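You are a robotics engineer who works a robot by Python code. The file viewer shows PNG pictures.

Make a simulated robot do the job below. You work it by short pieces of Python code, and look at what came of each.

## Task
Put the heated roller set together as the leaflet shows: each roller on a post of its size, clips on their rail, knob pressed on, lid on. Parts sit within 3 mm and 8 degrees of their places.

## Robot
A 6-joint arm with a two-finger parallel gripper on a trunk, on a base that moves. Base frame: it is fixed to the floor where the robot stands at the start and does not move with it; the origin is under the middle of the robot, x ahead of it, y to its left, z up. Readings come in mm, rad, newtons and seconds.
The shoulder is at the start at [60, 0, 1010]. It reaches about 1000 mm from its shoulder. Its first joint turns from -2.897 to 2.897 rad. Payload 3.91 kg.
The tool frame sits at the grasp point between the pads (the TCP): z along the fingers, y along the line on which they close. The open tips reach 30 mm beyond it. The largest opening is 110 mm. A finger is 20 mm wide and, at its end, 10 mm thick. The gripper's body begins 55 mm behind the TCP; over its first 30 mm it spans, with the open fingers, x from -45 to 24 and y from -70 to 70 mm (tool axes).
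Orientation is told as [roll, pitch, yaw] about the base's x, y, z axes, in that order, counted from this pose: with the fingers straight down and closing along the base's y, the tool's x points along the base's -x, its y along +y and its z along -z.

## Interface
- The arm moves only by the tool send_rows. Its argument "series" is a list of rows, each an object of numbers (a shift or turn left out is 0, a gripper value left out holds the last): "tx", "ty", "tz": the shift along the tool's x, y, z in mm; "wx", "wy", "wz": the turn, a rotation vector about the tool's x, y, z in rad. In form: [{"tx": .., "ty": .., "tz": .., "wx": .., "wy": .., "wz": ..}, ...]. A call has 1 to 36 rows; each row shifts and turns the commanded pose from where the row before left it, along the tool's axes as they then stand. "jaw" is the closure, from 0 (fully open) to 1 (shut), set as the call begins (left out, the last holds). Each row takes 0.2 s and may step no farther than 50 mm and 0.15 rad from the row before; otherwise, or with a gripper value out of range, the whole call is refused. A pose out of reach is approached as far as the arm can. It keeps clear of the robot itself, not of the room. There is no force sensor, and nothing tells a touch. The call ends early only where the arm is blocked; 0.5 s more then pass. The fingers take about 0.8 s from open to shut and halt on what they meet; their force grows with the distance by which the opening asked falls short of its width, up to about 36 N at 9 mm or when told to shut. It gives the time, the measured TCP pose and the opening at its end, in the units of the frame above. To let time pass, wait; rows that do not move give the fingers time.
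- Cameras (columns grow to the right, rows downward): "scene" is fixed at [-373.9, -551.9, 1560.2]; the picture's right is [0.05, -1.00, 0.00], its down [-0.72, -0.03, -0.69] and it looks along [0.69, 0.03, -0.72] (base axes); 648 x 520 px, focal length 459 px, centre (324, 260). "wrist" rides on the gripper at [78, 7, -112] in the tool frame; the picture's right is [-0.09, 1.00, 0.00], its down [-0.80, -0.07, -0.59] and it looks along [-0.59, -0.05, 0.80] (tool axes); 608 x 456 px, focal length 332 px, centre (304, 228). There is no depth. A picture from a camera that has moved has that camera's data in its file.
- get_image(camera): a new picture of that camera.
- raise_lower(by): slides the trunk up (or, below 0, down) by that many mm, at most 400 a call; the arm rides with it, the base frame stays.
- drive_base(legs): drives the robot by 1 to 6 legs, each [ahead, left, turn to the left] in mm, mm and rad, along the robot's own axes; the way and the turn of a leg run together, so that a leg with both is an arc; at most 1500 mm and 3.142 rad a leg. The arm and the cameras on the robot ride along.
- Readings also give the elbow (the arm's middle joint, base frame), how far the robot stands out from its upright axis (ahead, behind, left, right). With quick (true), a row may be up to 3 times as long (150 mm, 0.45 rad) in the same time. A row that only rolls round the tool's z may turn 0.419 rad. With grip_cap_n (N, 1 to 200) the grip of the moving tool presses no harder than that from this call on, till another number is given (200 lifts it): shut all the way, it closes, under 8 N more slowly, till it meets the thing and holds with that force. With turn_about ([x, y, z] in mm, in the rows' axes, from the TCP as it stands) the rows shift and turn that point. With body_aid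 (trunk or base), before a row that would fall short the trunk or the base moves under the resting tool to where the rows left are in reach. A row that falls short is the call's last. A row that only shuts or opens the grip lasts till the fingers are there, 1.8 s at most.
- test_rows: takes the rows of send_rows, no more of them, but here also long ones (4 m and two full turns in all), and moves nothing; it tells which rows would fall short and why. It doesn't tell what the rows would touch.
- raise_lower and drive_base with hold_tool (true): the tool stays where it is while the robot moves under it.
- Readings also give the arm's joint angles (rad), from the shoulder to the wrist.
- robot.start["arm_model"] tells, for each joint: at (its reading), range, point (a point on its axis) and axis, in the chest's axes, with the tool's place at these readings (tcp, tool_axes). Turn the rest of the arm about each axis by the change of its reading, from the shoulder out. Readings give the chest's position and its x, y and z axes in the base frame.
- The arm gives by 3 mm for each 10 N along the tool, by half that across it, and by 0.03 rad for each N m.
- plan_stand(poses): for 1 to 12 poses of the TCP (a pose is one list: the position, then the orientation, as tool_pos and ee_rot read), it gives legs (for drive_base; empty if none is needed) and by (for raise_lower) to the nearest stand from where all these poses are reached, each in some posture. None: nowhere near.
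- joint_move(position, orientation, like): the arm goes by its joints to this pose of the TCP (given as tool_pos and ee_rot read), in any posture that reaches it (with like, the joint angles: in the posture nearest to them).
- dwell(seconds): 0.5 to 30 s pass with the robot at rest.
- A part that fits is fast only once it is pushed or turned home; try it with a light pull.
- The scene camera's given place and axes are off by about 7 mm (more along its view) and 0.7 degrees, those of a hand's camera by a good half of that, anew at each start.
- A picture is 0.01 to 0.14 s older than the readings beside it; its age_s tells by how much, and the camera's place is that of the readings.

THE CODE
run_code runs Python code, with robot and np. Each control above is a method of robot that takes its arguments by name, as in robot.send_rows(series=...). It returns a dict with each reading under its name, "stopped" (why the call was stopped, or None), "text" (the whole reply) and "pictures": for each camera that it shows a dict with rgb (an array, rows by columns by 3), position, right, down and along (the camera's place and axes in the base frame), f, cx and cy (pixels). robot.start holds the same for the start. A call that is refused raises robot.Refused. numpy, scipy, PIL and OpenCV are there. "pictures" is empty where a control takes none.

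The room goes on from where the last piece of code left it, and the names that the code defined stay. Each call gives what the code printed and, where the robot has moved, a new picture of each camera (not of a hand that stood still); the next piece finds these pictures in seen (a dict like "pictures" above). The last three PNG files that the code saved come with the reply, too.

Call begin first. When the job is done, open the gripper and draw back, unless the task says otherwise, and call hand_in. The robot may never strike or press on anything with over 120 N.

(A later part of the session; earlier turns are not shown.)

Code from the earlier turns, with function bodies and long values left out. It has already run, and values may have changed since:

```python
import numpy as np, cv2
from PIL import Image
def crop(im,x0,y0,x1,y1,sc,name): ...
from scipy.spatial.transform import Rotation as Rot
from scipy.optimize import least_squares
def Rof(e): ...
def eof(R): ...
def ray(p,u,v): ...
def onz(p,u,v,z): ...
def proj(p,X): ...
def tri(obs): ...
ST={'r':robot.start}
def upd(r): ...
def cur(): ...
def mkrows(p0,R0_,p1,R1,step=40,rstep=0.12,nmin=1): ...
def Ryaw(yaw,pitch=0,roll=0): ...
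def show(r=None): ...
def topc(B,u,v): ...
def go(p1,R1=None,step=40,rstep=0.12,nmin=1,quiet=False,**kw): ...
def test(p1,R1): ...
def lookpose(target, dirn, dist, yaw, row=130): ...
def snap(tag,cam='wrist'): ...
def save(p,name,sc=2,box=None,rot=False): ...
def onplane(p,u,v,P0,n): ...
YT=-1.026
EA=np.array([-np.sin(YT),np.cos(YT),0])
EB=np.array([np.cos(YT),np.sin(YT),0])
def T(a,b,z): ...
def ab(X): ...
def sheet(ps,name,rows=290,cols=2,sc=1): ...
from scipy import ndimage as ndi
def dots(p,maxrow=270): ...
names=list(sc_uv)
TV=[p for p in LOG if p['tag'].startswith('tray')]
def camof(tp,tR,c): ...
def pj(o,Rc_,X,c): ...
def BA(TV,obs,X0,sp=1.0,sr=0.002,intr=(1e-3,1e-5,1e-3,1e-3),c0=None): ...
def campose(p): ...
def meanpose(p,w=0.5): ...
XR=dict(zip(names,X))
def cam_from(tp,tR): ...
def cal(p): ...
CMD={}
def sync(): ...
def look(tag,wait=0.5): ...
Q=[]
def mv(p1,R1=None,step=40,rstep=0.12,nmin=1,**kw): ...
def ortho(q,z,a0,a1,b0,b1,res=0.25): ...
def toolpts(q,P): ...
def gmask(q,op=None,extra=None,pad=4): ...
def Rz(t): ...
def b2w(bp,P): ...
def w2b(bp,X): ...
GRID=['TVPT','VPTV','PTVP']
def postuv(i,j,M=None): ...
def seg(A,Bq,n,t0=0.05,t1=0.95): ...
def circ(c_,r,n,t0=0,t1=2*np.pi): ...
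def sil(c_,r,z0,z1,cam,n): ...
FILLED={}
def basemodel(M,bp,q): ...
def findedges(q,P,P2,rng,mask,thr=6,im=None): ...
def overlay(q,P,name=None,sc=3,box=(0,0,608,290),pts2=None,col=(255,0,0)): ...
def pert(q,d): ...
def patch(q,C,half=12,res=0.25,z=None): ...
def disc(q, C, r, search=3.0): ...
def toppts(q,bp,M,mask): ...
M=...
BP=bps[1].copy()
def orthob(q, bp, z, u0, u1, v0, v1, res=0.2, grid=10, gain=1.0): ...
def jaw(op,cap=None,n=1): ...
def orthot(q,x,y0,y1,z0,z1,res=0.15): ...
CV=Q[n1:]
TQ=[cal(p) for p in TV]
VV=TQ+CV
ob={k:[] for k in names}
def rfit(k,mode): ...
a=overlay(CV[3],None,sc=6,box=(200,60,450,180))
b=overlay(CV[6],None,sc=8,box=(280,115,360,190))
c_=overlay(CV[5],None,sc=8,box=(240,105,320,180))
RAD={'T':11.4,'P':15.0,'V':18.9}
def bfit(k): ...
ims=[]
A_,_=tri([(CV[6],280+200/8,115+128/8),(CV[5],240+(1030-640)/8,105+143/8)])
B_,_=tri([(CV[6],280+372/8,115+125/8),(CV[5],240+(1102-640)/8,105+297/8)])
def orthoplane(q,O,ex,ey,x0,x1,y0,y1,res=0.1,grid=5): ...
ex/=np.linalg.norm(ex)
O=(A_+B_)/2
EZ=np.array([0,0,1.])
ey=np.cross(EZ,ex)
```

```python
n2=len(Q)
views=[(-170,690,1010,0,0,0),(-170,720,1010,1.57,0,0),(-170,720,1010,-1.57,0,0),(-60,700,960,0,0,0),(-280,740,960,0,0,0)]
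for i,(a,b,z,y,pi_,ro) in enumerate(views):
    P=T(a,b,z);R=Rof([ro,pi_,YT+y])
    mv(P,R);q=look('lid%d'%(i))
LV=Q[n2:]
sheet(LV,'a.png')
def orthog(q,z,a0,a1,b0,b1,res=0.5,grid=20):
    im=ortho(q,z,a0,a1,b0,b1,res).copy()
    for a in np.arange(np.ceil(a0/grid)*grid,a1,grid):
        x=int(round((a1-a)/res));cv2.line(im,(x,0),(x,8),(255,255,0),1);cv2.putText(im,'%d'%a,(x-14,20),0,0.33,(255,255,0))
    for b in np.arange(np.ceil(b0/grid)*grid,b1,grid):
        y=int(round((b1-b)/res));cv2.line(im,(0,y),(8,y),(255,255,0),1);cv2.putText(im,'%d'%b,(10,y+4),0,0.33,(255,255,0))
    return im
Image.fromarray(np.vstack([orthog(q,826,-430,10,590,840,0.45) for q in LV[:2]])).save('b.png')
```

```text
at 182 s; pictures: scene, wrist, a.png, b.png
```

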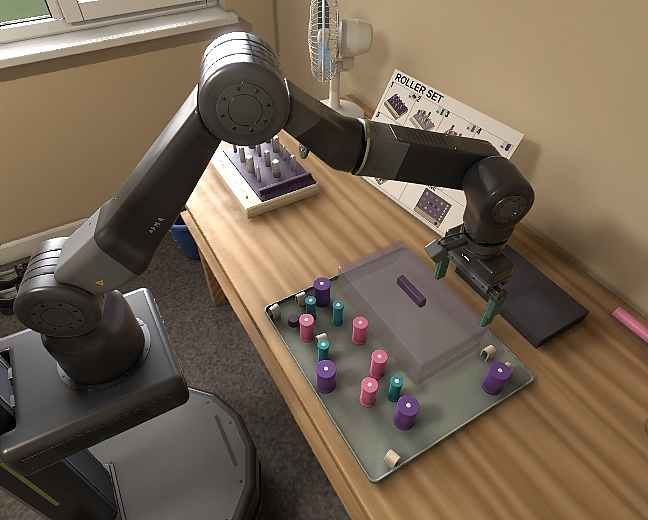

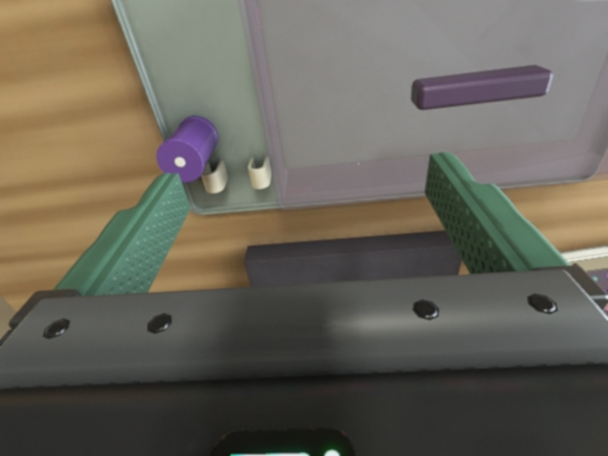

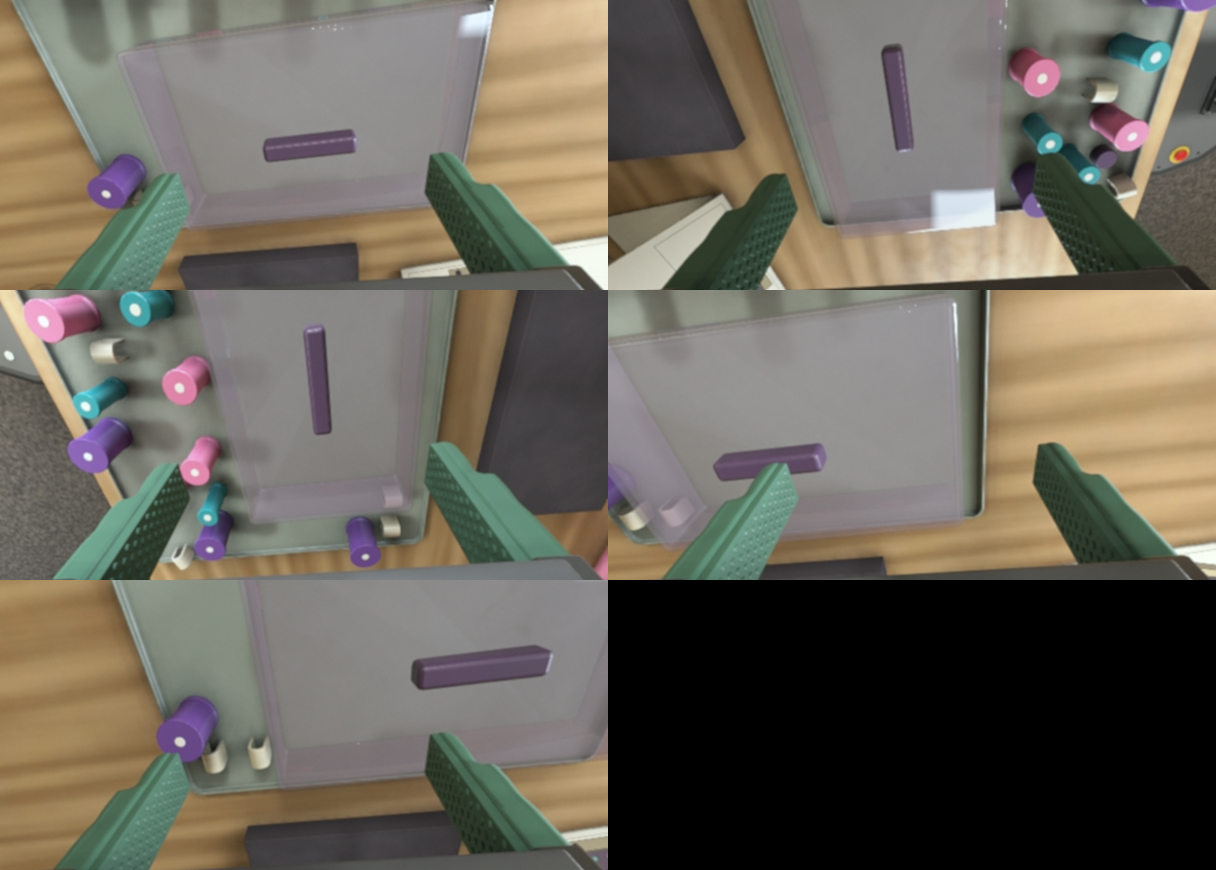

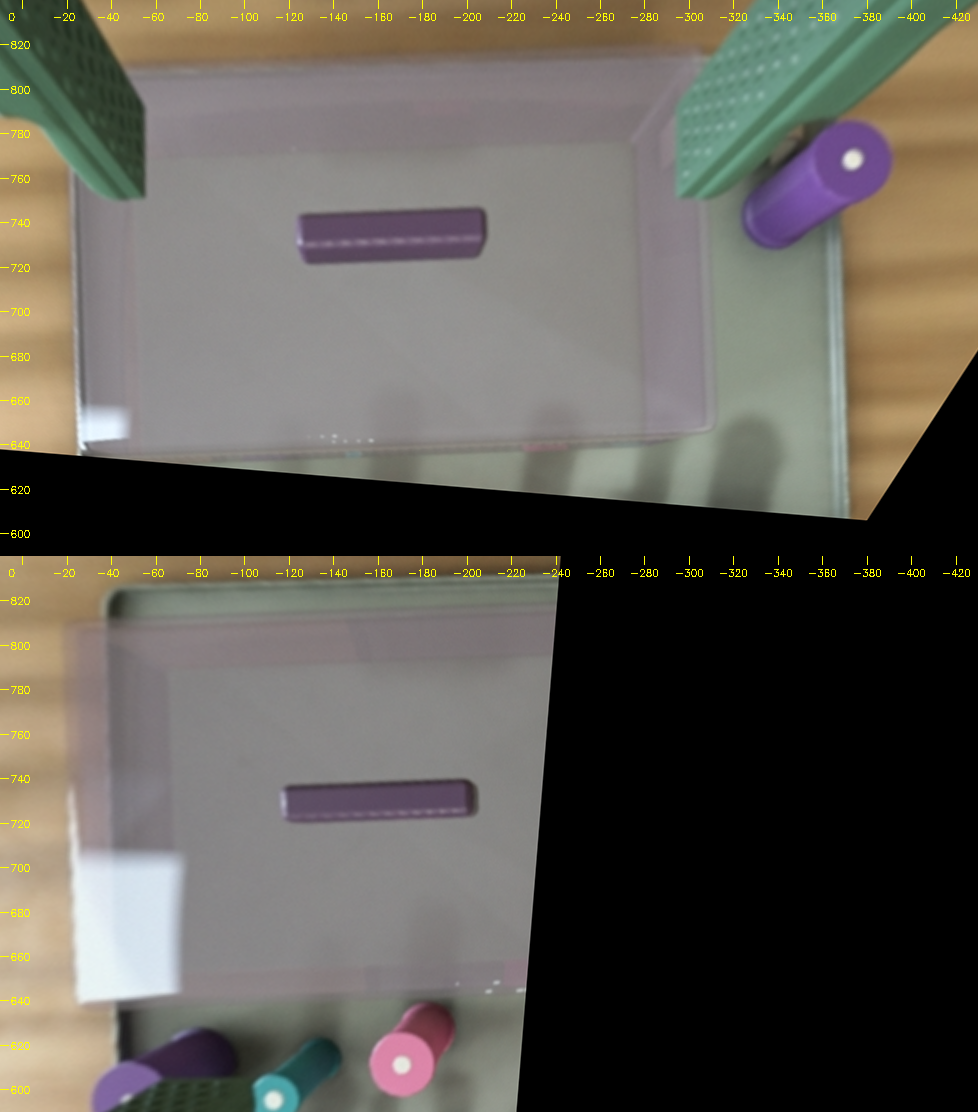

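```python
EZ=np.array([0,0,1.])
LEFT={k:XR[k].copy() for k in names}
def rectpts(a0,a1,b0,b1,n=60):
    t=np.linspace(0,1,n)[:,None]
    c_=np.array([[a0,b0],[a1,b0],[a1,b1],[a0,b1],[a0,b0]]);P=np.vstack([c_[i]+(c_[i+1]-c_[i])*t for i in range(4)])
    return P[:,:1]*EA+P[:,1:]*EB
LIDP=rectpts(-311,-21,638,818,150)
def clearance(C,yaw,op,obst,th=10.5):
    R=Rof([0,0,yaw]);best=1e9
    for P,r in obst:
        L=np.abs((np.atleast_2d(P)-C)@R)
        dx=np.maximum(L[:,0]-10,0);dy=np.maximum(L[:,1]-(op/2+th),0)
        best=min(best,(np.hypot(dx,dy)-r).min())
    return best
def bestyaw(k,op):
    obst=[(X,RAD[n[0]]) for n,X in LEFT.items() if n!=k]+[(LIDP,0)]
    ys=np.arange(-1.6,1.61,0.1);cl=np.array([clearance(LEFT[k],YT+y,op,obst) for y in ys])
    i=np.argmax(np.minimum(cl,16)-np.abs(ys)*2);return ys[i],cl[i]
for k in names: print(k,bestyaw(k,2*RAD[k[0]]+12))
def resync(q,w=1.0):
    CMD['p']=CMD['p']+w*(q['tp']-CMD['p'])
    CMD['R']=Rot.from_rotvec(w*Rot.from_matrix(q['tR']@CMD['R'].T).as_rotvec()).as_matrix()@CMD['R']
def goto(p,R=None,tag='g',tol=0.7,rtol=3.5,n=3,step=40,verbose=False,**kw):
    R=CMD['R'].copy() if R is None else R;p=np.array(p,float)
    for i in range(n):
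        mv(p,R,step=step,**kw);q=look(tag);e=q['err']
        if verbose: print('  ',e)
        if np.linalg.norm(e[:3])<tol and np.linalg.norm(e[3:])<rtol: break
        if i<n-1: resync(q,0.85)
    return q
def dotat(q,X,z,tol=12):
    d=dots(q,maxrow=282)
    if len(d)==0: return None
    e=np.hypot(*(d[:,:2]-proj(q,X)).T)
    if e.min()>tol: return None
    return onz(q,*d[e.argmin(),:2],z)
k='T2';y,cl=bestyaw(k,35);R=Rof([0,0,YT+y])
mv([*LEFT[k][:2],930],R);jaw(35)
q=goto([*LEFT[k][:2],865],R,verbose=True)
print(dotat(q,LEFT[k],814.3)-LEFT[k])
```

```text
V1 (np.float64(1.3322676295501878e-15), np.float64(20.40560866273762))
T1 (np.float64(0.3000000000000016), np.float64(16.223973212004996))
T2 (np.float64(1.3322676295501878e-15), np.float64(17.660847445519273))
P1 (np.float64(0.2000000000000015), np.float64(16.71708196949438))
P2 (np.float64(1.3322676295501878e-15), np.float64(17.745001999497035))
T3 (np.float64(0.6000000000000019), np.float64(16.183737668605545))
V2 (np.float64(0.4000000000000017), np.float64(17.243941861129116))
P3 (np.float64(1.3322676295501878e-15), np.float64(15.11046079081464))
P4 (np.float64(1.3322676295501878e-15), np.float64(24.41202612630432))
T4 (np.float64(-1.1999999999999997), np.float64(10.251601893284107))
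V3 (np.float64(0.700000000000002), np.float64(16.779216149572505))
V4 (np.float64(1.3322676295501878e-15), np.float64(37.123680063287274))
   [-1.366 -3.075 -0.939 -0.725 -2.007  3.189]
   [-0.728 -0.148  0.93  -0.909 -2.621  2.635]
   [ 1.631  0.569 -0.477 -0.263 -1.707  2.488]
[ 0.023 -0.241 -0.185]
at 188 s; pictures: scene, wrist
```

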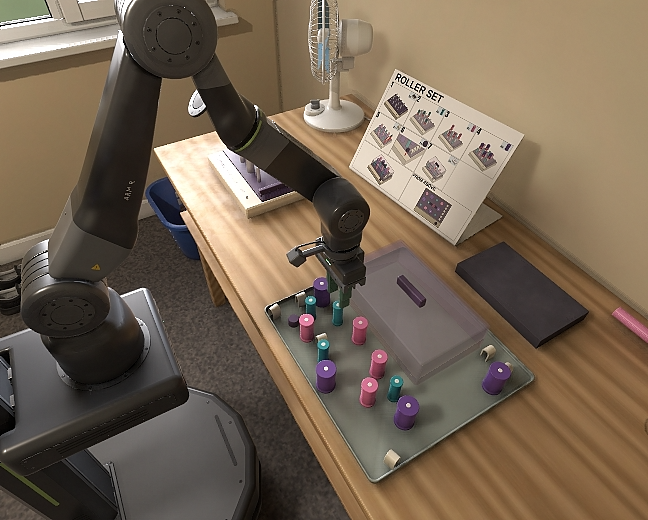

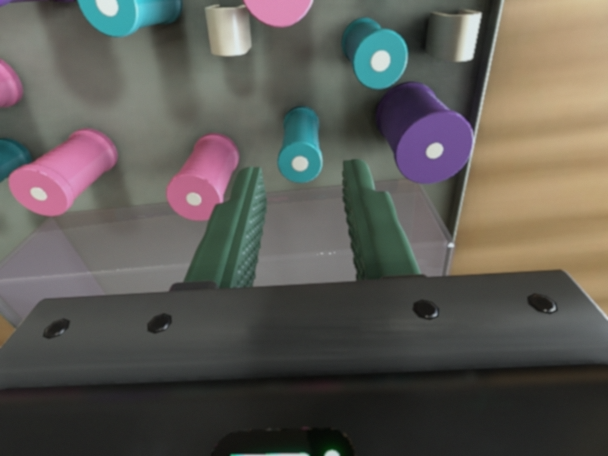

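```python
def pnp(q,pts):
    d=dots(q);O=[];U=[]
    for X_ in pts:
        e=np.hypot(*(d[:,:2]-proj(q,X_)).T)
        if e.min()<5:O.append(X_);U.append(d[e.argmin(),:2])
    O=np.array(O);U=np.array(U)
    so=least_squares(lambda x:np.r_[((proj(pert(q,x),O)-U)/0.1).ravel(),x[:3]/0.5,x[3:]/0.001],np.zeros(6),x_scale='jac')
    return pert(q,so.x)
P0=CMD['p'].copy()
seq=[(0,0,0),(-.5,0,0),(-1,0,0),(-1.5,0,0),(-2,0,0),(-3,0,0),(-2.5,0,0),(-2,0,0),(-1,0,0),(0,0,0),(0,.5,0),(0,1,0),(0,2,0),(0,3,0),(0,2.5,0),(0,2,0),(0,1,0),(0,0,0),(0,0,10),(0,0,0),(0,0,-5),(0,0,-10),(0,0,0)]
for d in seq:
    mv(P0+T(*d));q=look('t');q2=pnp(q,list(LEFT.values()))
    print(d,ab(q2['tp']-P0),'read',ab(q['tp']-P0),q['err'][3:],ST['r']['joint angles'])
```

```text
(0, 0, 0) [ 1.75   0.492 -0.538] read [ 1.587  0.548 -0.424] [-0.308 -1.707  2.464] [0.086, 0.707, 0.0, 1.695, -0.003, 0.74, -0.091]
(-0.5, 0, 0) [ 1.759  0.5   -0.535] read [ 1.629  0.574 -0.424] [-0.308 -1.707  2.464] [0.086, 0.707, 0.0, 1.695, -0.003, 0.74, -0.091]
(-1, 0, 0) [ 0.707  0.968 -0.502] read [ 0.72   1.022 -0.608] [-1.719 -1.845  1.435] [0.087, 0.707, 0.0, 1.691, -0.003, 0.74, -0.093]
(-1.5, 0, 0) [ 0.279  0.672 -0.722] read [-0.375  0.782 -0.246] [-0.441 -1.636  3.007] [0.089, 0.707, 0.0, 1.693, -0.003, 0.74, -0.094]
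(-2, 0, 0) [ 0.28   0.685 -0.743] read [-0.375  0.781 -0.247] [-0.429 -1.622  2.989] [0.089, 0.707, 0.0, 1.693, -0.003, 0.74, -0.094]
(-3, 0, 0) [-0.853  1.149 -0.476] read [-1.533  1.163 -0.363] [-0.948 -0.75   3.628] [0.091, 0.709, 0.0, 1.691, -0.003, 0.742, -0.096]
(-2.5, 0, 0) [-0.088  0.357 -0.188] read [-0.555  1.583 -0.112] [-1.493 -1.815  3.962] [0.089, 0.705, 0.0, 1.693, -0.003, 0.742, -0.094]
(-2, 0, 0) [-0.104  0.336 -0.195] read [-0.557  1.58  -0.164] [-1.471 -1.817  3.931] [0.089, 0.705, 0.0, 1.693, -0.003, 0.742, -0.094]
(-1, 0, 0) [1.036 1.009 0.101] read [ 0.158  0.897 -0.01 ] [ 0.168 -0.856  2.675] [0.087, 0.705, 0.0, 1.693, -0.003, 0.742, -0.093]
(0, 0, 0) [2.218 1.608 0.342] read [0.625 1.627 0.221] [-0.111 -2.117  1.718] [0.084, 0.705, 0.0, 1.691, -0.003, 0.744, -0.089]
(0, 0.5, 0) [2.215 1.58  0.314] read [0.623 1.623 0.218] [-0.073 -2.145  1.723] [0.084, 0.705, 0.0, 1.691, -0.003, 0.744, -0.089]
(0, 1, 0) [2.712 2.319 0.083] read [2.236 2.464 0.562] [-0.085 -1.091  1.932] [0.084, 0.707, 0.0, 1.689, -0.003, 0.744, -0.087]
(0, 2, 0) [2.68  2.337 0.121] read [2.236 2.467 0.614] [-0.113 -1.08   1.914] [0.084, 0.707, 0.0, 1.689, -0.003, 0.744, -0.087]
(0, 3, 0) [ 2.667  4.051 -0.219] read [2.649 4.101 0.403] [ 0.032 -1.178  2.162] [0.082, 0.71, 0.0, 1.684, -0.003, 0.745, -0.087]
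(0, 2.5, 0) [ 2.662  4.059 -0.19 ] read [2.647 4.106 0.407] [-0.013 -1.177  2.138] [0.082, 0.71, 0.0, 1.684, -0.003, 0.745, -0.087]
(0, 2, 0) [2.483 2.811 0.036] read [2.301 3.287 0.037] [ 0.269 -1.516  2.535] [0.084, 0.709, 0.0, 1.688, -0.003, 0.744, -0.089]
(0, 1, 0) [2.491 2.81  0.022] read [ 2.301  3.287 -0.013] [ 0.269 -1.516  2.535] [0.084, 0.709, 0.0, 1.688, -0.003, 0.744, -0.089]
(0, 0, 0) [2.367 1.527 0.324] read [1.187 1.133 0.722] [ 0.482 -1.805  1.415] [0.084, 0.705, 0.0, 1.691, -0.003, 0.744, -0.089]
(0, 0, 10) [ 3.237  0.799 10.073] read [ 3.126  1.282 10.344] [-0.531 -0.763  1.807] [0.082, 0.684, 0.0, 1.689, -0.003, 0.766, -0.087]
(0, 0, 0) [ 2.898  1.164 -0.113] read [2.214 0.739 0.332] [ 0.296 -1.157  2.858] [0.082, 0.705, 0.0, 1.693, -0.003, 0.742, -0.087]
(0, 0, -5) [ 3.03   1.992 -5.768] read [ 1.864  1.647 -6.137] [ 0.581 -1.584  2.546] [0.082, 0.719, 0.0, 1.693, -0.003, 0.73, -0.087]
(0, 0, -10) [  3.755   1.179 -10.397] read [ 2.668  1.273 -9.17 ] [-1.005 -0.601  1.974] [0.08, 0.726, 0.0, 1.698, -0.003, 0.716, -0.086]
(0, 0, 0) [ 3.767  1.171 -0.701] read [ 3.466  1.52  -0.378] [ 0.445 -1.317  2.145] [0.08, 0.707, 0.0, 1.695, -0.003, 0.74, -0.086]
at 210 s; pictures: scene, wrist
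```

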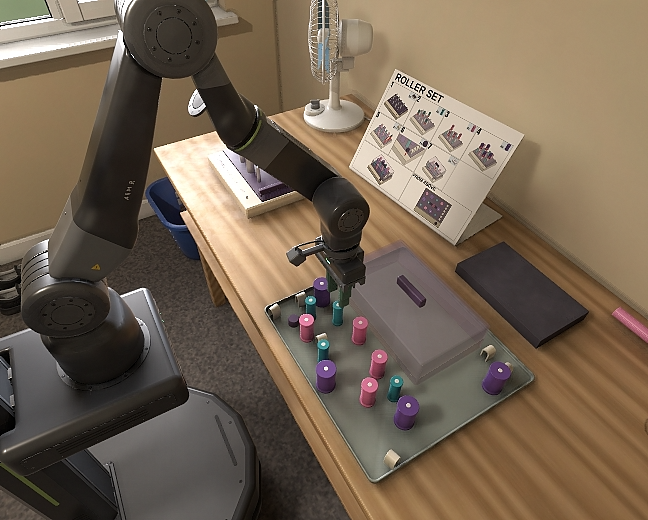

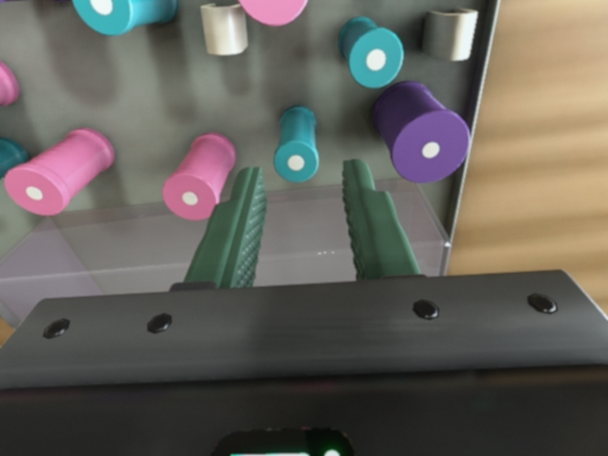

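```python
def servo(fn,R,tag='s',tol=0.8,n=5,ztol=1.5,verbose=True,rtol=8):
    # fn(q) -> wanted TCP position (world) given picture q
    for i in range(n):
        q=look(tag);P=fn(q);e=q['tp']-P;er=ab(Rot.from_matrix(q['tR']@R.T).as_rotvec())*1000
        if verbose: print('  servo err',ab(e),er)
        if np.linalg.norm(e[:2])<tol and abs(e[2])<ztol and np.linalg.norm(er)<rtol: break
        if i<n-1:
            resync(q);mv(P,R)
    return q
def pick_roller(k,ztcp=815,cap=20,yaw=None):
    op=2*RAD[k[0]]+12;y,cl=bestyaw(k,op)
    if yaw is not None: y=yaw
    R=Rof([0,0,YT+y]);X_=LEFT[k]
    print(k,'yaw',round(y,2),'clear',round(cl,1))
    if np.linalg.norm((CMD['p']-X_)[:2])>20:
        mv([*X_[:2],max(CMD['p'][2],915)],R,jaw=1-op/110)
    mv([*X_[:2],856],R,jaw=1-op/110)
    def fn(q):
        C=dotat(q,X_,814.3);assert C is not None and np.linalg.norm(C-X_)<4,'roller not where expected'
        return np.array([*C[:2],856])
    q=servo(fn,R,tol=1.0,ztol=3);C=fn(q);resync(q)
    mv([*C[:2],ztcp],R,step=20)
    q=look('pre');C=dotat(q,X_,814.3);print('  before closing, dot in tool',(C-q['tp'])@q['tR'])
    r=jaw(0,cap=cap);q=look('grip');C=dotat(q,X_,814.3);h=(C-q['tp'])@q['tR'];print('  open',q['open'],'dot in tool',h)
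    return h
H=pick_roller('T2')
save(Q[-1],'a.png',4,(200,90,410,290))
```

```text
T2 yaw 0.0 clear 17.7
  servo err [ 3.225  2.041 -1.191] [ 0.032 -2.042  2.753]
  servo err [-0.326 -1.026  0.978] [-1.027  3.879 -3.18 ]
  servo err [-0.626 -0.067  0.371] [-0.988  4.493 -4.479]
Traceback (most recent call last):
  File "code31", line 27, in <module>
    H=pick_roller('T2')
  File "code31", line 24, in pick_roller
    q=look('pre');C=dotat(q,X_,814.3);print('  before closing, dot in tool',(C-q['tp'])@q['tR'])
                                                                             ~^~~~~~~~
TypeError: unsupported operand type(s) for -: 'NoneType' and 'float'
at 215 s; pictures: scene, wrist
```

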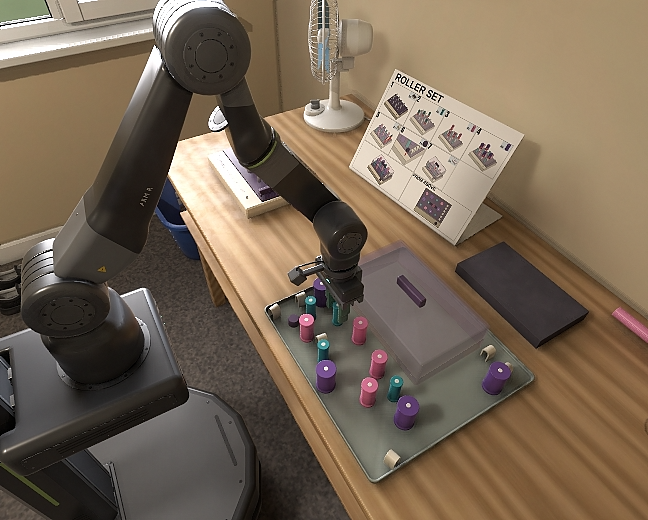

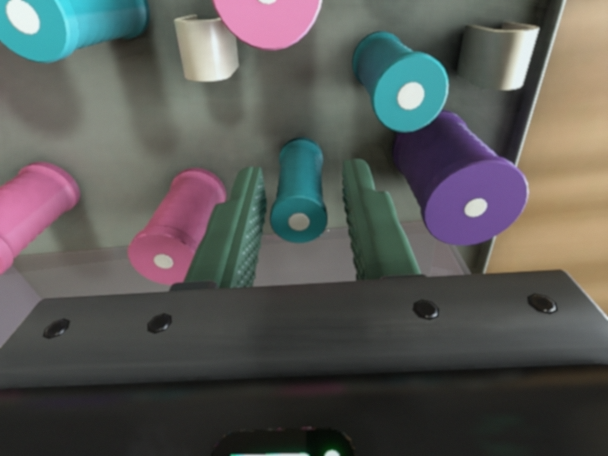

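```python
def dotuv(q,uv0,tol=12):
    u0,v0=int(uv0[0]),int(uv0[1]);h=tol+14
    x0,y0=max(u0-h,0),max(v0-h,0);im=q['rgb'][y0:v0+h,x0:u0+h].astype(float)
    if im.size==0: return None
    mn=im.min(2);mx=im.max(2);sat=(mx-mn)/(mx+1)
    m=ndi.binary_opening((sat<0.16)&(mn>70));lab,n=ndi.label(m);best=None
    for i in range(n):
        mm=lab==i+1
        if not 8<=mm.sum()<=700: continue
        ring=ndi.binary_dilation(mm,iterations=4)&~ndi.binary_dilation(mm,iterations=2)
        if np.percentile(sat[ring],8)<0.2 or mm[0].any() or mm[-1].any() or mm[:,0].any() or mm[:,-1].any(): continue
        bg=np.median(im[ring],0);fg=np.median(im[mm],0)
        if fg.min()<bg.min()+25: continue
        w=np.clip(((im-bg)@(fg-bg))/((fg-bg)@(fg-bg)),0,1)*ndi.binary_dilation(mm,iterations=3);w=np.where(w>0.2,w,0)
        Y,X_=np.mgrid[:im.shape[0],:im.shape[1]]
        uv=np.array([(w*X_).sum()/w.sum()+0.5+x0,(w*Y).sum()/w.sum()+0.5+y0]);e=np.linalg.norm(uv-uv0)
        if e<tol and (best is None or e<best[0]): best=(e,uv)
    return None if best is None else best[1]
def dotat(q,X,z,tol=12):
    uv=dotuv(q,proj(q,X),tol); return None if uv is None else onz(q,*uv,z)
def resync(q,w=1.0):
    CMD['p']=CMD['p']+w*(q['tp']-CMD['p'])
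    e=Rot.from_matrix(q['tR']@CMD['R'].T).as_rotvec()
    ea=ab(e);ea=np.sign(ea)*np.maximum(np.abs(ea)-0.004,0)*0.7;e=ea[0]*EA+ea[1]*EB+ea[2]*EZ
    CMD['R']=Rot.from_rotvec(e).as_matrix()@CMD['R']
q=Q[-1];X_=LEFT['T2'];C=dotat(q,X_,814.3);print((C-q['tp'])@q['tR'],q['err'])
r=jaw(0,cap=20);q=look('grip');C=dotat(q,X_,814.3);H=(C-q['tp'])@q['tR'];print('open',q['open'],H)
qg=q
mv(CMD['p']+[0,0,25],step=10);q=look('lift');print(q['open'],dotuv(qg,proj(qg,C)),dotuv(q,proj(qg,C)))
Image.fromarray(np.hstack([overlay(x,None,sc=5,box=(240,120,360,270)) for x in (qg,q)])).save('a.png')
```

```text
[-1.123 -1.638  1.286] [ 1.729 -0.722  0.584  3.175 -3.501  5.362]
open 21.9 [-1.054  0.064  2.16 ]
21.9 [303.316 219.645] [303.264 219.543]
at 218 s; pictures: scene, wrist, a.png
```

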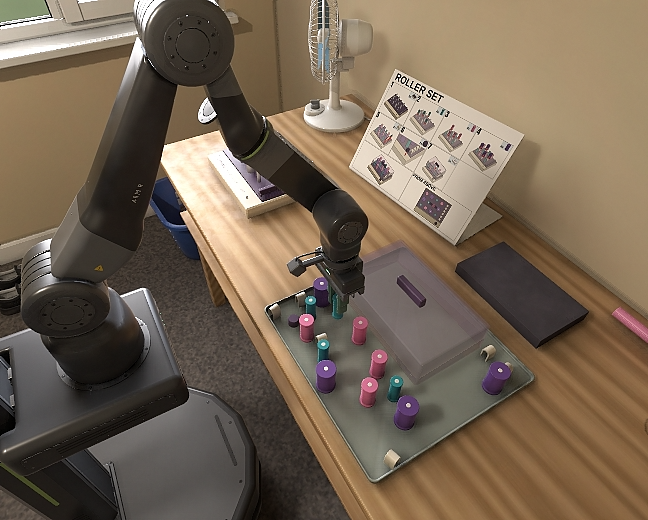

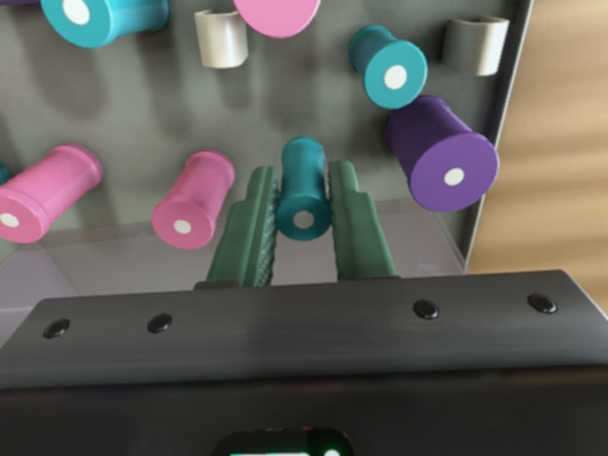

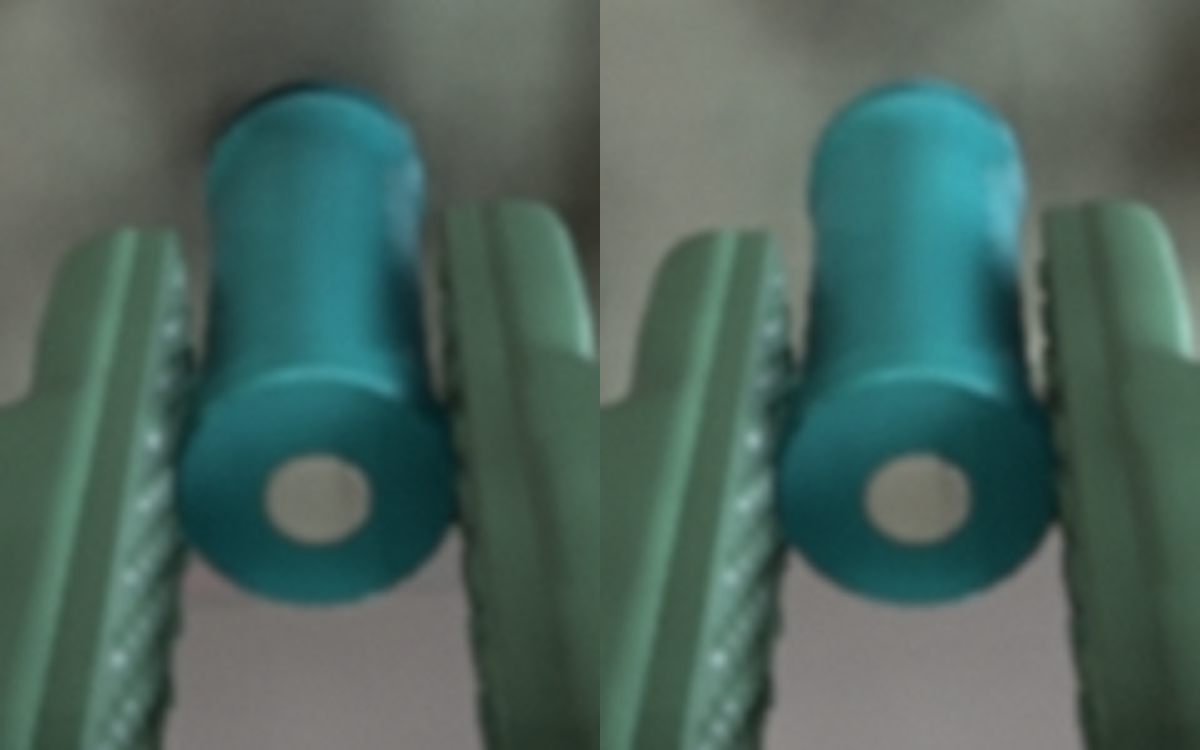

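```python
def toolcam(q):
    q2=cam_from(np.zeros(3),np.eye(3));q2.update(rgb=q['rgb'],tp=np.zeros(3),tR=np.eye(3),open=q['open']);return q2
def inhand(q,k,h,show=None):
    t=toolcam(q);C=dotat(t,h,h[2],tol=15);assert C is not None,'dot lost'
    B_=C+[0,0,60.5];r=RAD[k[0]]
    im=q['rgb'].astype('f')
    for rng in (5,3,2):
        P,Tn=circ(B_,r,25,-1.45,1.45);tg,n,ok=findedges(t,P,P+Tn,rng,None,thr=6)
        so=least_squares(lambda d:np.r_[(((proj(t,P+[d[0],d[1],0])-tg)*n).sum(1)/0.3)[ok],d/3],[0,0],loss='cauchy')
        B_=B_+[*so.x,0]
    if show: overlay(t,circ(B_,r,25,-1.45,1.45)[0],show,5,(230,100,380,290))
    return C,B_,np.median(np.abs(so.fun))*0.3
def cylpts(C0,C1,r):
    return np.vstack([circ(C0,r,16)[0],circ(C1,r,16)[0]])
EXTRA=[]
def locate(q,held=None,bp0=None,name=None,verbose=True):
    bp=(BP if bp0 is None else bp0).copy()
    ex=[] if held is None else [toolpts(q,held)]
    for (i,j),k in FILLED.items():
        ex.append(b2w(bp,cylpts([*postuv(i,j),791],[*postuv(i,j),852],RAD[k[0]]+1)))
    ex+=[b2w(bp,E) for E in EXTRA]
    m=gmask(q,extra=ex,pad=3);x=np.r_[bp,0,0,0]
    def qq(x): return pert(q,np.r_[0,0,x[3],x[4],x[5],0])
    for rng in (4,2):
        P,P2,lab=basemodel(M,x[:3],qq(x));tg,n,ok=findedges(qq(x),P,P2,rng,m,thr=12);ok&=lab!='top'
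        Pb=w2b(x[:3],P);sg=np.where(lab=='sil',2.0,0.8);tp_=toppts(qq(x),x[:3],M,m)
        Cb=np.c_[(tp_[:,1]-1.5)*M['pu'],(tp_[:,0]-1)*M['pv'],np.full(len(tp_),M['zt'])]
        def res(y):
            q3=qq(y)
            return np.r_[(((proj(q3,b2w(y[:3],Pb))-tg)*n).sum(1)/sg)[ok],((proj(q3,b2w(y[:3],Cb))-tp_[:,2:4])/0.3).ravel(),(y[:2]-bp[:2])/3,(y[2]-bp[2])/0.005,y[3]/0.4,y[4:]/0.0008]
        so=least_squares(res,x,loss='soft_l1',x_scale='jac');x=so.x
    vis=(~m[np.clip(proj(qq(x),P)[:,1].astype(int),0,455),np.clip(proj(qq(x),P)[:,0].astype(int),0,607)])&(np.abs(proj(qq(x),P)-[304,145])<[300,141]).all(1)&(lab!='top')
    e=np.abs(so.fun[:ok.sum()]*sg[ok]);frac=(e<1).sum()/max(vis.sum(),1)
    if verbose: print('   base',x[:3]-BP,'dz %.2f'%x[3],'edges',ok.sum(),'good %.2f'%frac,'tops',len(tp_))
    if name: overlay(qq(x),b2w(x[:3],Pb)[vis],name,2)
    return x[:3],qq(x),frac
print(inhand(Q[-1],'T2',H),inhand(qg,'T2',H))
mv([*CMD['p'][:2],940]);
ij=(2,1);RB=Rof([0,0,YT+BP[2]*-1]);
print(RB[:,1],b2w(BP,[1,0,0])-b2w(BP,[0,0,0]))
Pp=b2w(BP,[*postuv(*ij),M['zt']]);print(test([*Pp[:2],940],RB))
mv([*Pp[:2],940],RB);mv([*Pp[:2],920],RB)
q=look('hover');C,B_,e=inhand(q,'T2',H,'b.png');print(C,B_,e)
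bp_,q2,fr=locate(q,cylpts(C,B_,13),name='a.png')
print(w2b(bp_,toolpts(q2,B_))-[*postuv(*ij),M['zt']])
```

```text
(array([-1.004,  0.048,  2.16 ]), array([-1.368, -0.462, 62.66 ]), np.float64(0.10983836312380695)) (array([-1.054,  0.064,  2.16 ]), array([-2.701, -0.637, 62.66 ]), np.float64(0.14236623488853745))
[0.842 0.539 0.   ] [0.842 0.539 0.   ]
every row is in reach
[-0.787  0.041  2.16 ] [-1.021 -0.221 62.66 ] 0.10932104922948681
   base [-0.207 -0.655 -0.001] dz 0.60 edges 87 good 0.86 tops 6
[ 3.14  -0.841 14.774]
at 224 s; pictures: scene, wrist, b.png, a.png
```

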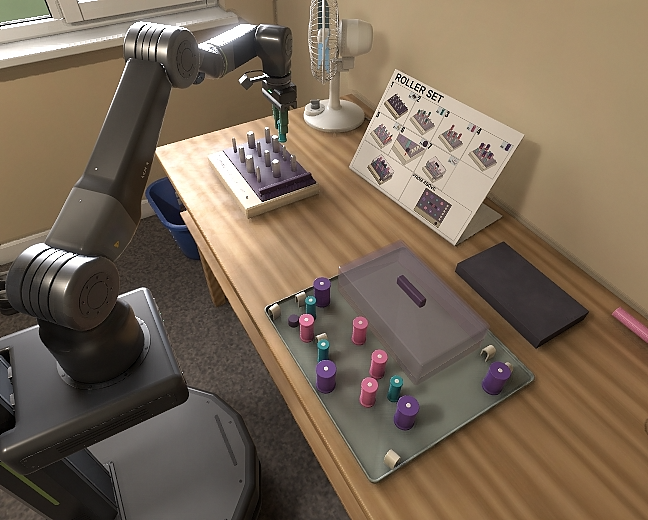

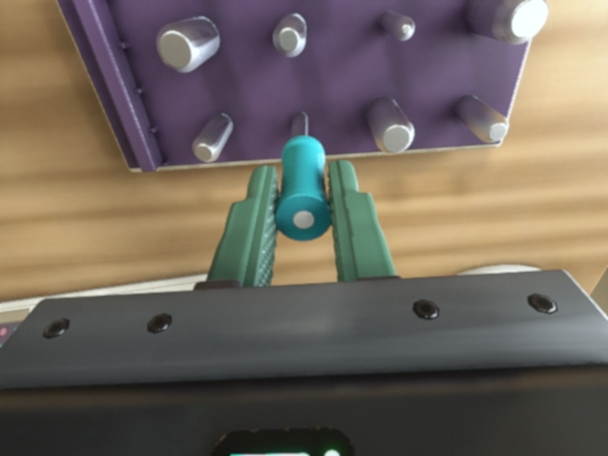

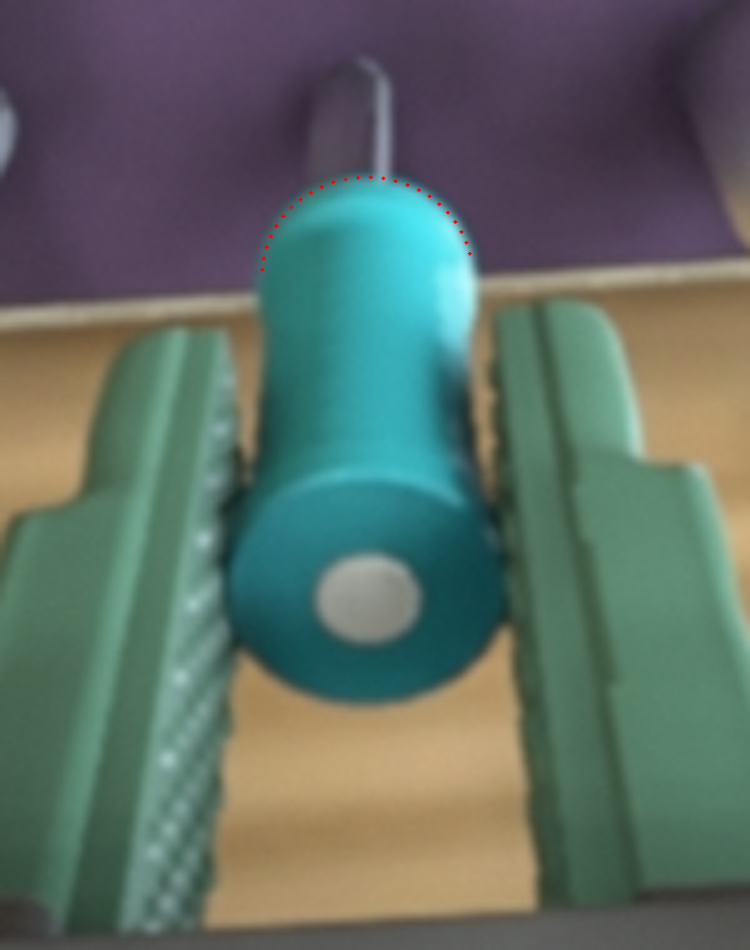

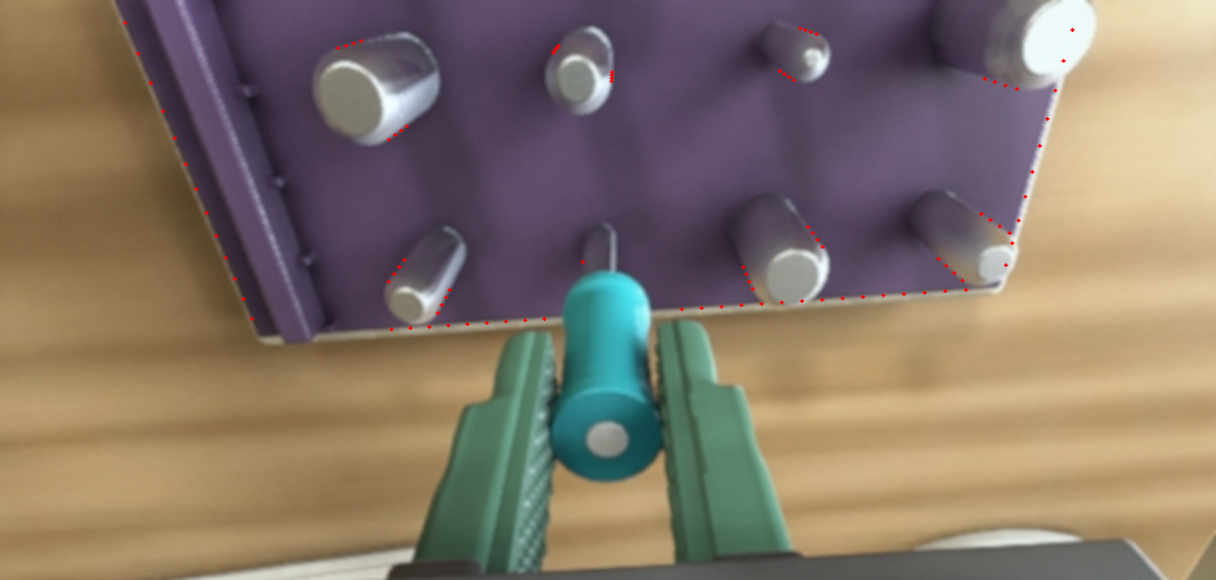

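```python
def align_roller(k,h,ij,zfoot,tol=0.8,n=5):
    info={}
    def fn(q):
        C,B_,e=inhand(q,k,h);bp_,q2,fr=locate(q,cylpts(C,B_,RAD[k[0]]+1.5))
        assert fr>0.45 and np.linalg.norm(bp_[:2]-BP[:2])<3,'base not where expected'
        tgt=b2w(bp_,[*postuv(*ij),zfoot]);info.update(C=C,B=B_,bp=bp_)
        return q['tp']+(tgt-toolpts(q2,B_))
    q=servo(fn,RB,tol=tol,n=n,ztol=2)
    return q,fn(q),info
def lower_roller(k,h,ij,zs=(828,808,791.2)):
    for z in zs:
        q=Q[-1];C,B_,e=inhand(q,k,h);bp_,q2,fr=locate(q,cylpts(C,B_,RAD[k[0]]+1.5),verbose=False)
        Bw=toolpts(q2,B_);Cw=toolpts(q2,C);ref=Bw if Bw[2]>835 else (Bw+Cw)/2
        d=b2w(bp_,[*postuv(*ij),0])-ref;d[2]=z-Bw[2]
        resync(q);mv(q['tp']+d,RB,step=6)
        q=look('low');C,B_,e=inhand(q,k,h);bp_,q2,fr=locate(q,cylpts(C,B_,RAD[k[0]]+1.5),verbose=False)
        print('  z',z,'top in hand',C,'foot',B_,'foot-post',w2b(bp_,toolpts(q2,B_))-[*postuv(*ij),0],'base',bp_-BP,'err',q['err'][:3])
        assert np.linalg.norm(C-h)<2.0,'roller slipped in the hand'
q,P,info=align_roller('T2',H,ij,844)
lower_roller('T2',H,ij,(828,))
```

```text
base [-0.208 -0.649 -0.001] dz 0.59 edges 84 good 0.83 tops 6
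  servo err [ 3.093 -0.944 11.172] [-0.647 -8.462  5.578]
   base [ 0.015 -0.434 -0.002] dz -0.16 edges 77 good 0.78 tops 6
  servo err [-1.616 -0.073 -0.379] [-1.949 -8.238  6.865]
   base [-0.07  -0.957 -0.001] dz -0.06 edges 82 good 0.84 tops 6
  servo err [ 0.225 -0.08  -0.673] [2.82  2.972 5.789]
   base [-0.07  -0.957 -0.001] dz -0.06 edges 82 good 0.84 tops 6
  z 828 top in hand [-0.825  0.018  2.16 ] foot [-1.044 -0.164 62.66 ] foot-post [ -0.236   0.028 827.638] base [ 0.162 -0.792  0.001] err [-0.164  0.118 -1.153]
at 228 s; pictures: scene, wrist
```

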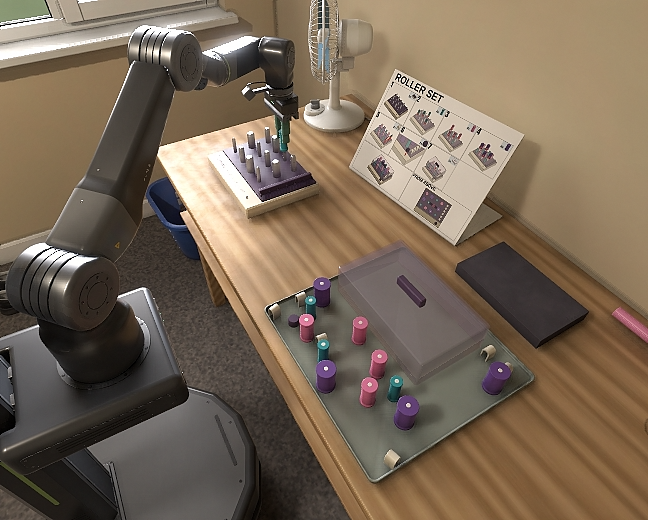

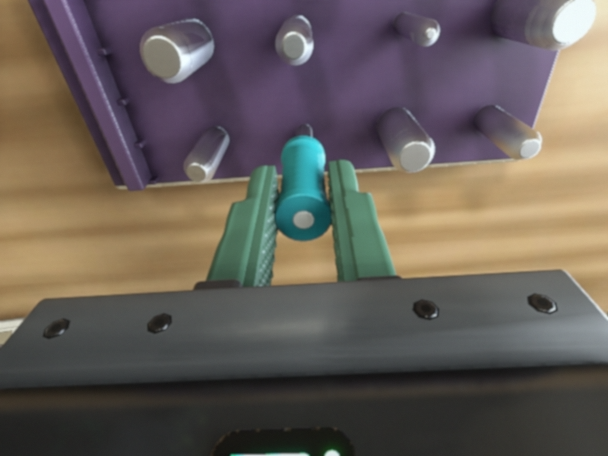

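```python
lower_roller('T2',H,ij,(808,791))
def release_roller(k,ij):
    jaw(2*RAD[k[0]]+8);q=look('rel')
    FILLED[ij]=k;LEFT.pop(k,None)
    top=b2w(BP,[*postuv(*ij),851.3]);C=dotat(q,top,851.3);print('  released: dot-post',w2b(BP,C)-[*postuv(*ij),851.3])
    mv(CMD['p']+[0,0,45],step=15);q2=look('after')
    uv1=dotuv(q,proj(q,top));uv2=dotuv(q2,proj(q2,top))
    bp_,q3,fr=locate(q2);print('  after: dot-post',w2b(bp_,onz(q3,*uv2,851.3))-[*postuv(*ij),851.3])
release_roller('T2',ij)
save(Q[-1],'a.png',4,(200,60,410,260))
```

```text
z 808 top in hand [-0.816 -0.008  2.16 ] foot [-1.27   0.056 62.66 ] foot-post [ -0.057  -0.075 808.182] base [-0.795 -0.425 -0.001] err [-1.349 -0.021  1.928]
  z 791 top in hand [-0.801 -0.02   2.16 ] foot [-1.398  0.063 62.66 ] foot-post [  0.356   0.314 791.513] base [-0.157  0.205 -0.001] err [ 0.953  0.797 -0.306]
  released: dot-post [-0.182  1.3    0.   ]
   base [ 0.148  0.003 -0.001] dz 0.25 edges 79 good 0.83 tops 6
  after: dot-post [0.097 0.777 0.   ]
at 234 s; pictures: scene, wrist, a.png
```

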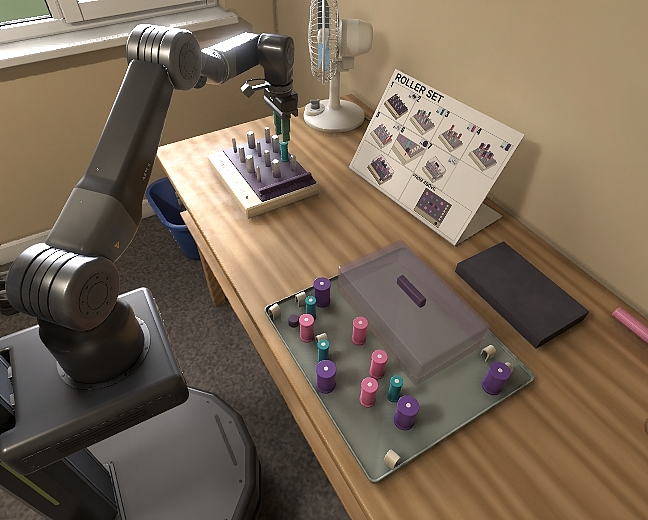

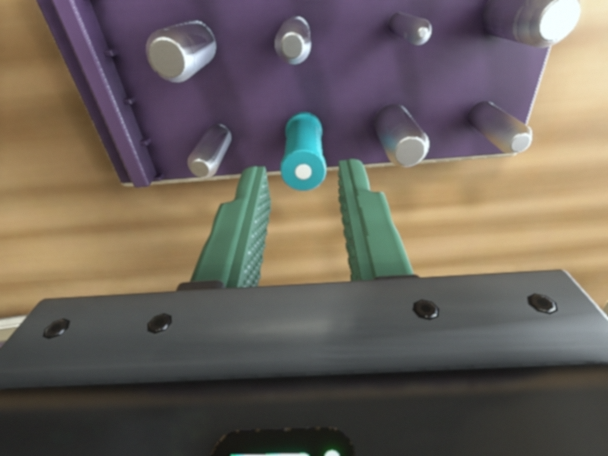

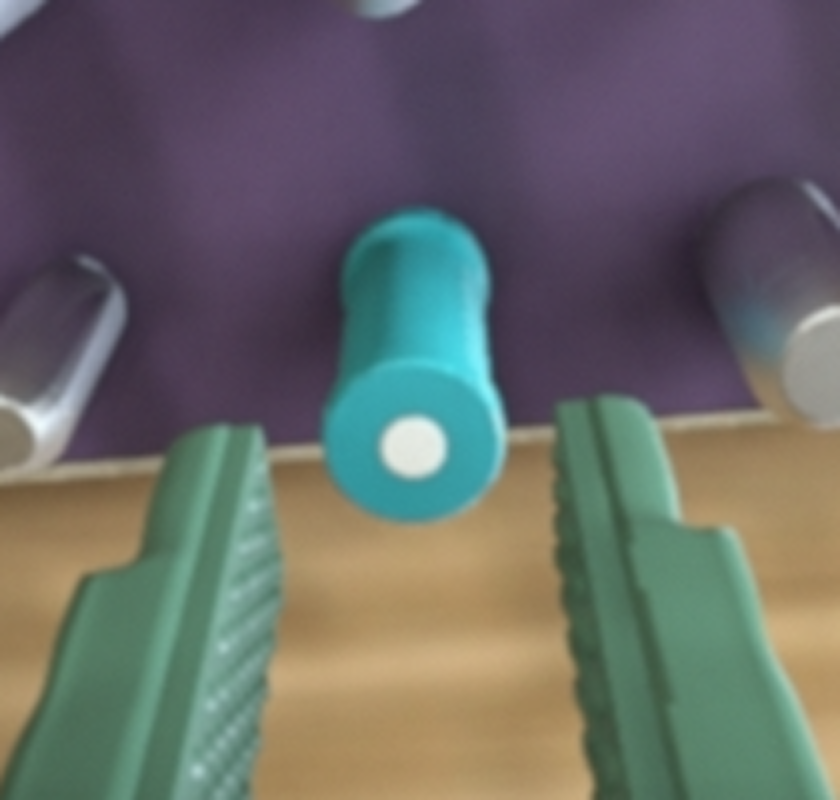

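```python
ZTR=940
def pick_roller(k,ztcp=815,cap=20,yaw=None):
    op=2*RAD[k[0]]+12;y,cl=bestyaw(k,op)
    if yaw is not None: y=yaw
    R=Rof([0,0,YT+y]);X_=LEFT[k]
    print(k,'yaw',round(y,2),'clear',round(cl,1))
    if CMD['p'][2]<ZTR-25: mv([*CMD['p'][:2],ZTR-20])
    mv([*X_[:2],ZTR-20],R,jaw=1-op/110)
    mv([*X_[:2],870],R)
    def fn(q,z=856):
        C=dotat(q,X_,814.3);assert C is not None and np.linalg.norm(C-X_)<4,'roller not where expected'
        return np.array([*C[:2],z])
    q=look('ap');resync(q);mv(fn(q,850),R)
    q=look('ap');print('  hover err',ab(q['tp']-fn(q,850)));resync(q)
    mv(fn(q,ztcp+6),R,step=15)
    q=servo(lambda q:fn(q,ztcp),R,tol=1.0,ztol=2,n=4,verbose=False,rtol=15)
    C=dotat(q,X_,814.3);h0=(C-q['tp'])@q['tR']
    r=jaw(0,cap=cap);q=look('grip');h=dotat(toolcam(q),h0,h0[2]);print('  before',h0,'open',q['open'],'dot in tool',h)
    assert abs(q['open']-2*RAD[k[0]])<3
    mv(CMD['p']+[0,0,30],step=15);mv([*CMD['p'][:2],ZTR])
    return h
def align_roller(k,h,ij,zfoot,tol=0.8,n=6):
    def fn(q):
        C,B_,e=inhand(q,k,h);bp_,q2,fr=locate(q,cylpts(C,B_,RAD[k[0]]+1.5),verbose=False)
        print('   foot',B_[:2],'base',bp_-BP,'good %.2f'%fr,end='')
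        assert fr>0.45 and np.linalg.norm(bp_[:2]-BP[:2])<3,'base not where expected'
        assert np.linalg.norm(C-h)<1.5 and np.linalg.norm((B_-C)[:2])<3,'roller tilted'
        tgt=b2w(bp_,[*postuv(*ij),zfoot])
        return q['tp']+(tgt-toolpts(q2,B_))
    servo(fn,RB,tol=tol,n=n,ztol=2,rtol=14)
def place_roller(k,h,ij):
    assert GRID[ij[0]][ij[1]]==k[0] and ij not in FILLED
    Pp=b2w(BP,[*postuv(*ij),0])-RB@[h[0],h[1],0]
    t=test([*Pp[:2],ZTR],RB);assert 'every row' in t,t
    mv([*Pp[:2],ZTR],RB);mv([*Pp[:2],921],RB)
    align_roller(k,h,ij,844)
    lower_roller(k,h,ij,(828,808,791))
    release_roller(k,ij)
for k,ij in (('T1',(1,2)),):
    h=pick_roller(k);place_roller(k,h,ij)
```

```text
T1 yaw 0.3 clear 16.2
  hover err [-0.345 -0.79  -0.925]
  before [-0.939 -0.11   0.937] open 22.0 dot in tool [-1.241  0.044  0.937]
   foot [-0.529  0.001] base [-0.013  0.578 -0.001] good 0.88  servo err [ 0.391 -2.413 16.847] [-0.933 -0.913 -0.107]
   foot [-0.542  0.059] base [-0.118 -0.397 -0.002] good 0.90  servo err [-0.029  0.156 -0.225] [-0.431 -0.695  0.031]
  z 828 top in hand [-0.746  0.007  0.937] foot [-0.479  0.028 61.437] foot-post [  0.076   0.185 827.466] base [-0.12  -0.453 -0.002] err [ 0.118  0.159 -0.501]
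  z 808 top in hand [-0.74  -0.     0.937] foot [-0.657  0.23  61.437] foot-post [  0.041   0.68  807.537] base [ 0.219 -0.775 -0.002] err [ 0.16   0.328 -0.541]
  z 791 top in hand [-0.756 -0.011  0.937] foot [-0.778  0.305 61.437] foot-post [ -0.01    0.204 791.43 ] base [-0.171 -0.534 -0.001] err [-0.828  0.201  0.437]
  released: dot-post [-0.747 -0.192  0.   ]
   base [-0.148 -0.083 -0.   ] dz -0.62 edges 108 good 0.91 tops 7
  after: dot-post [-0.299  0.29   0.   ]
at 262 s; pictures: scene, wrist
```

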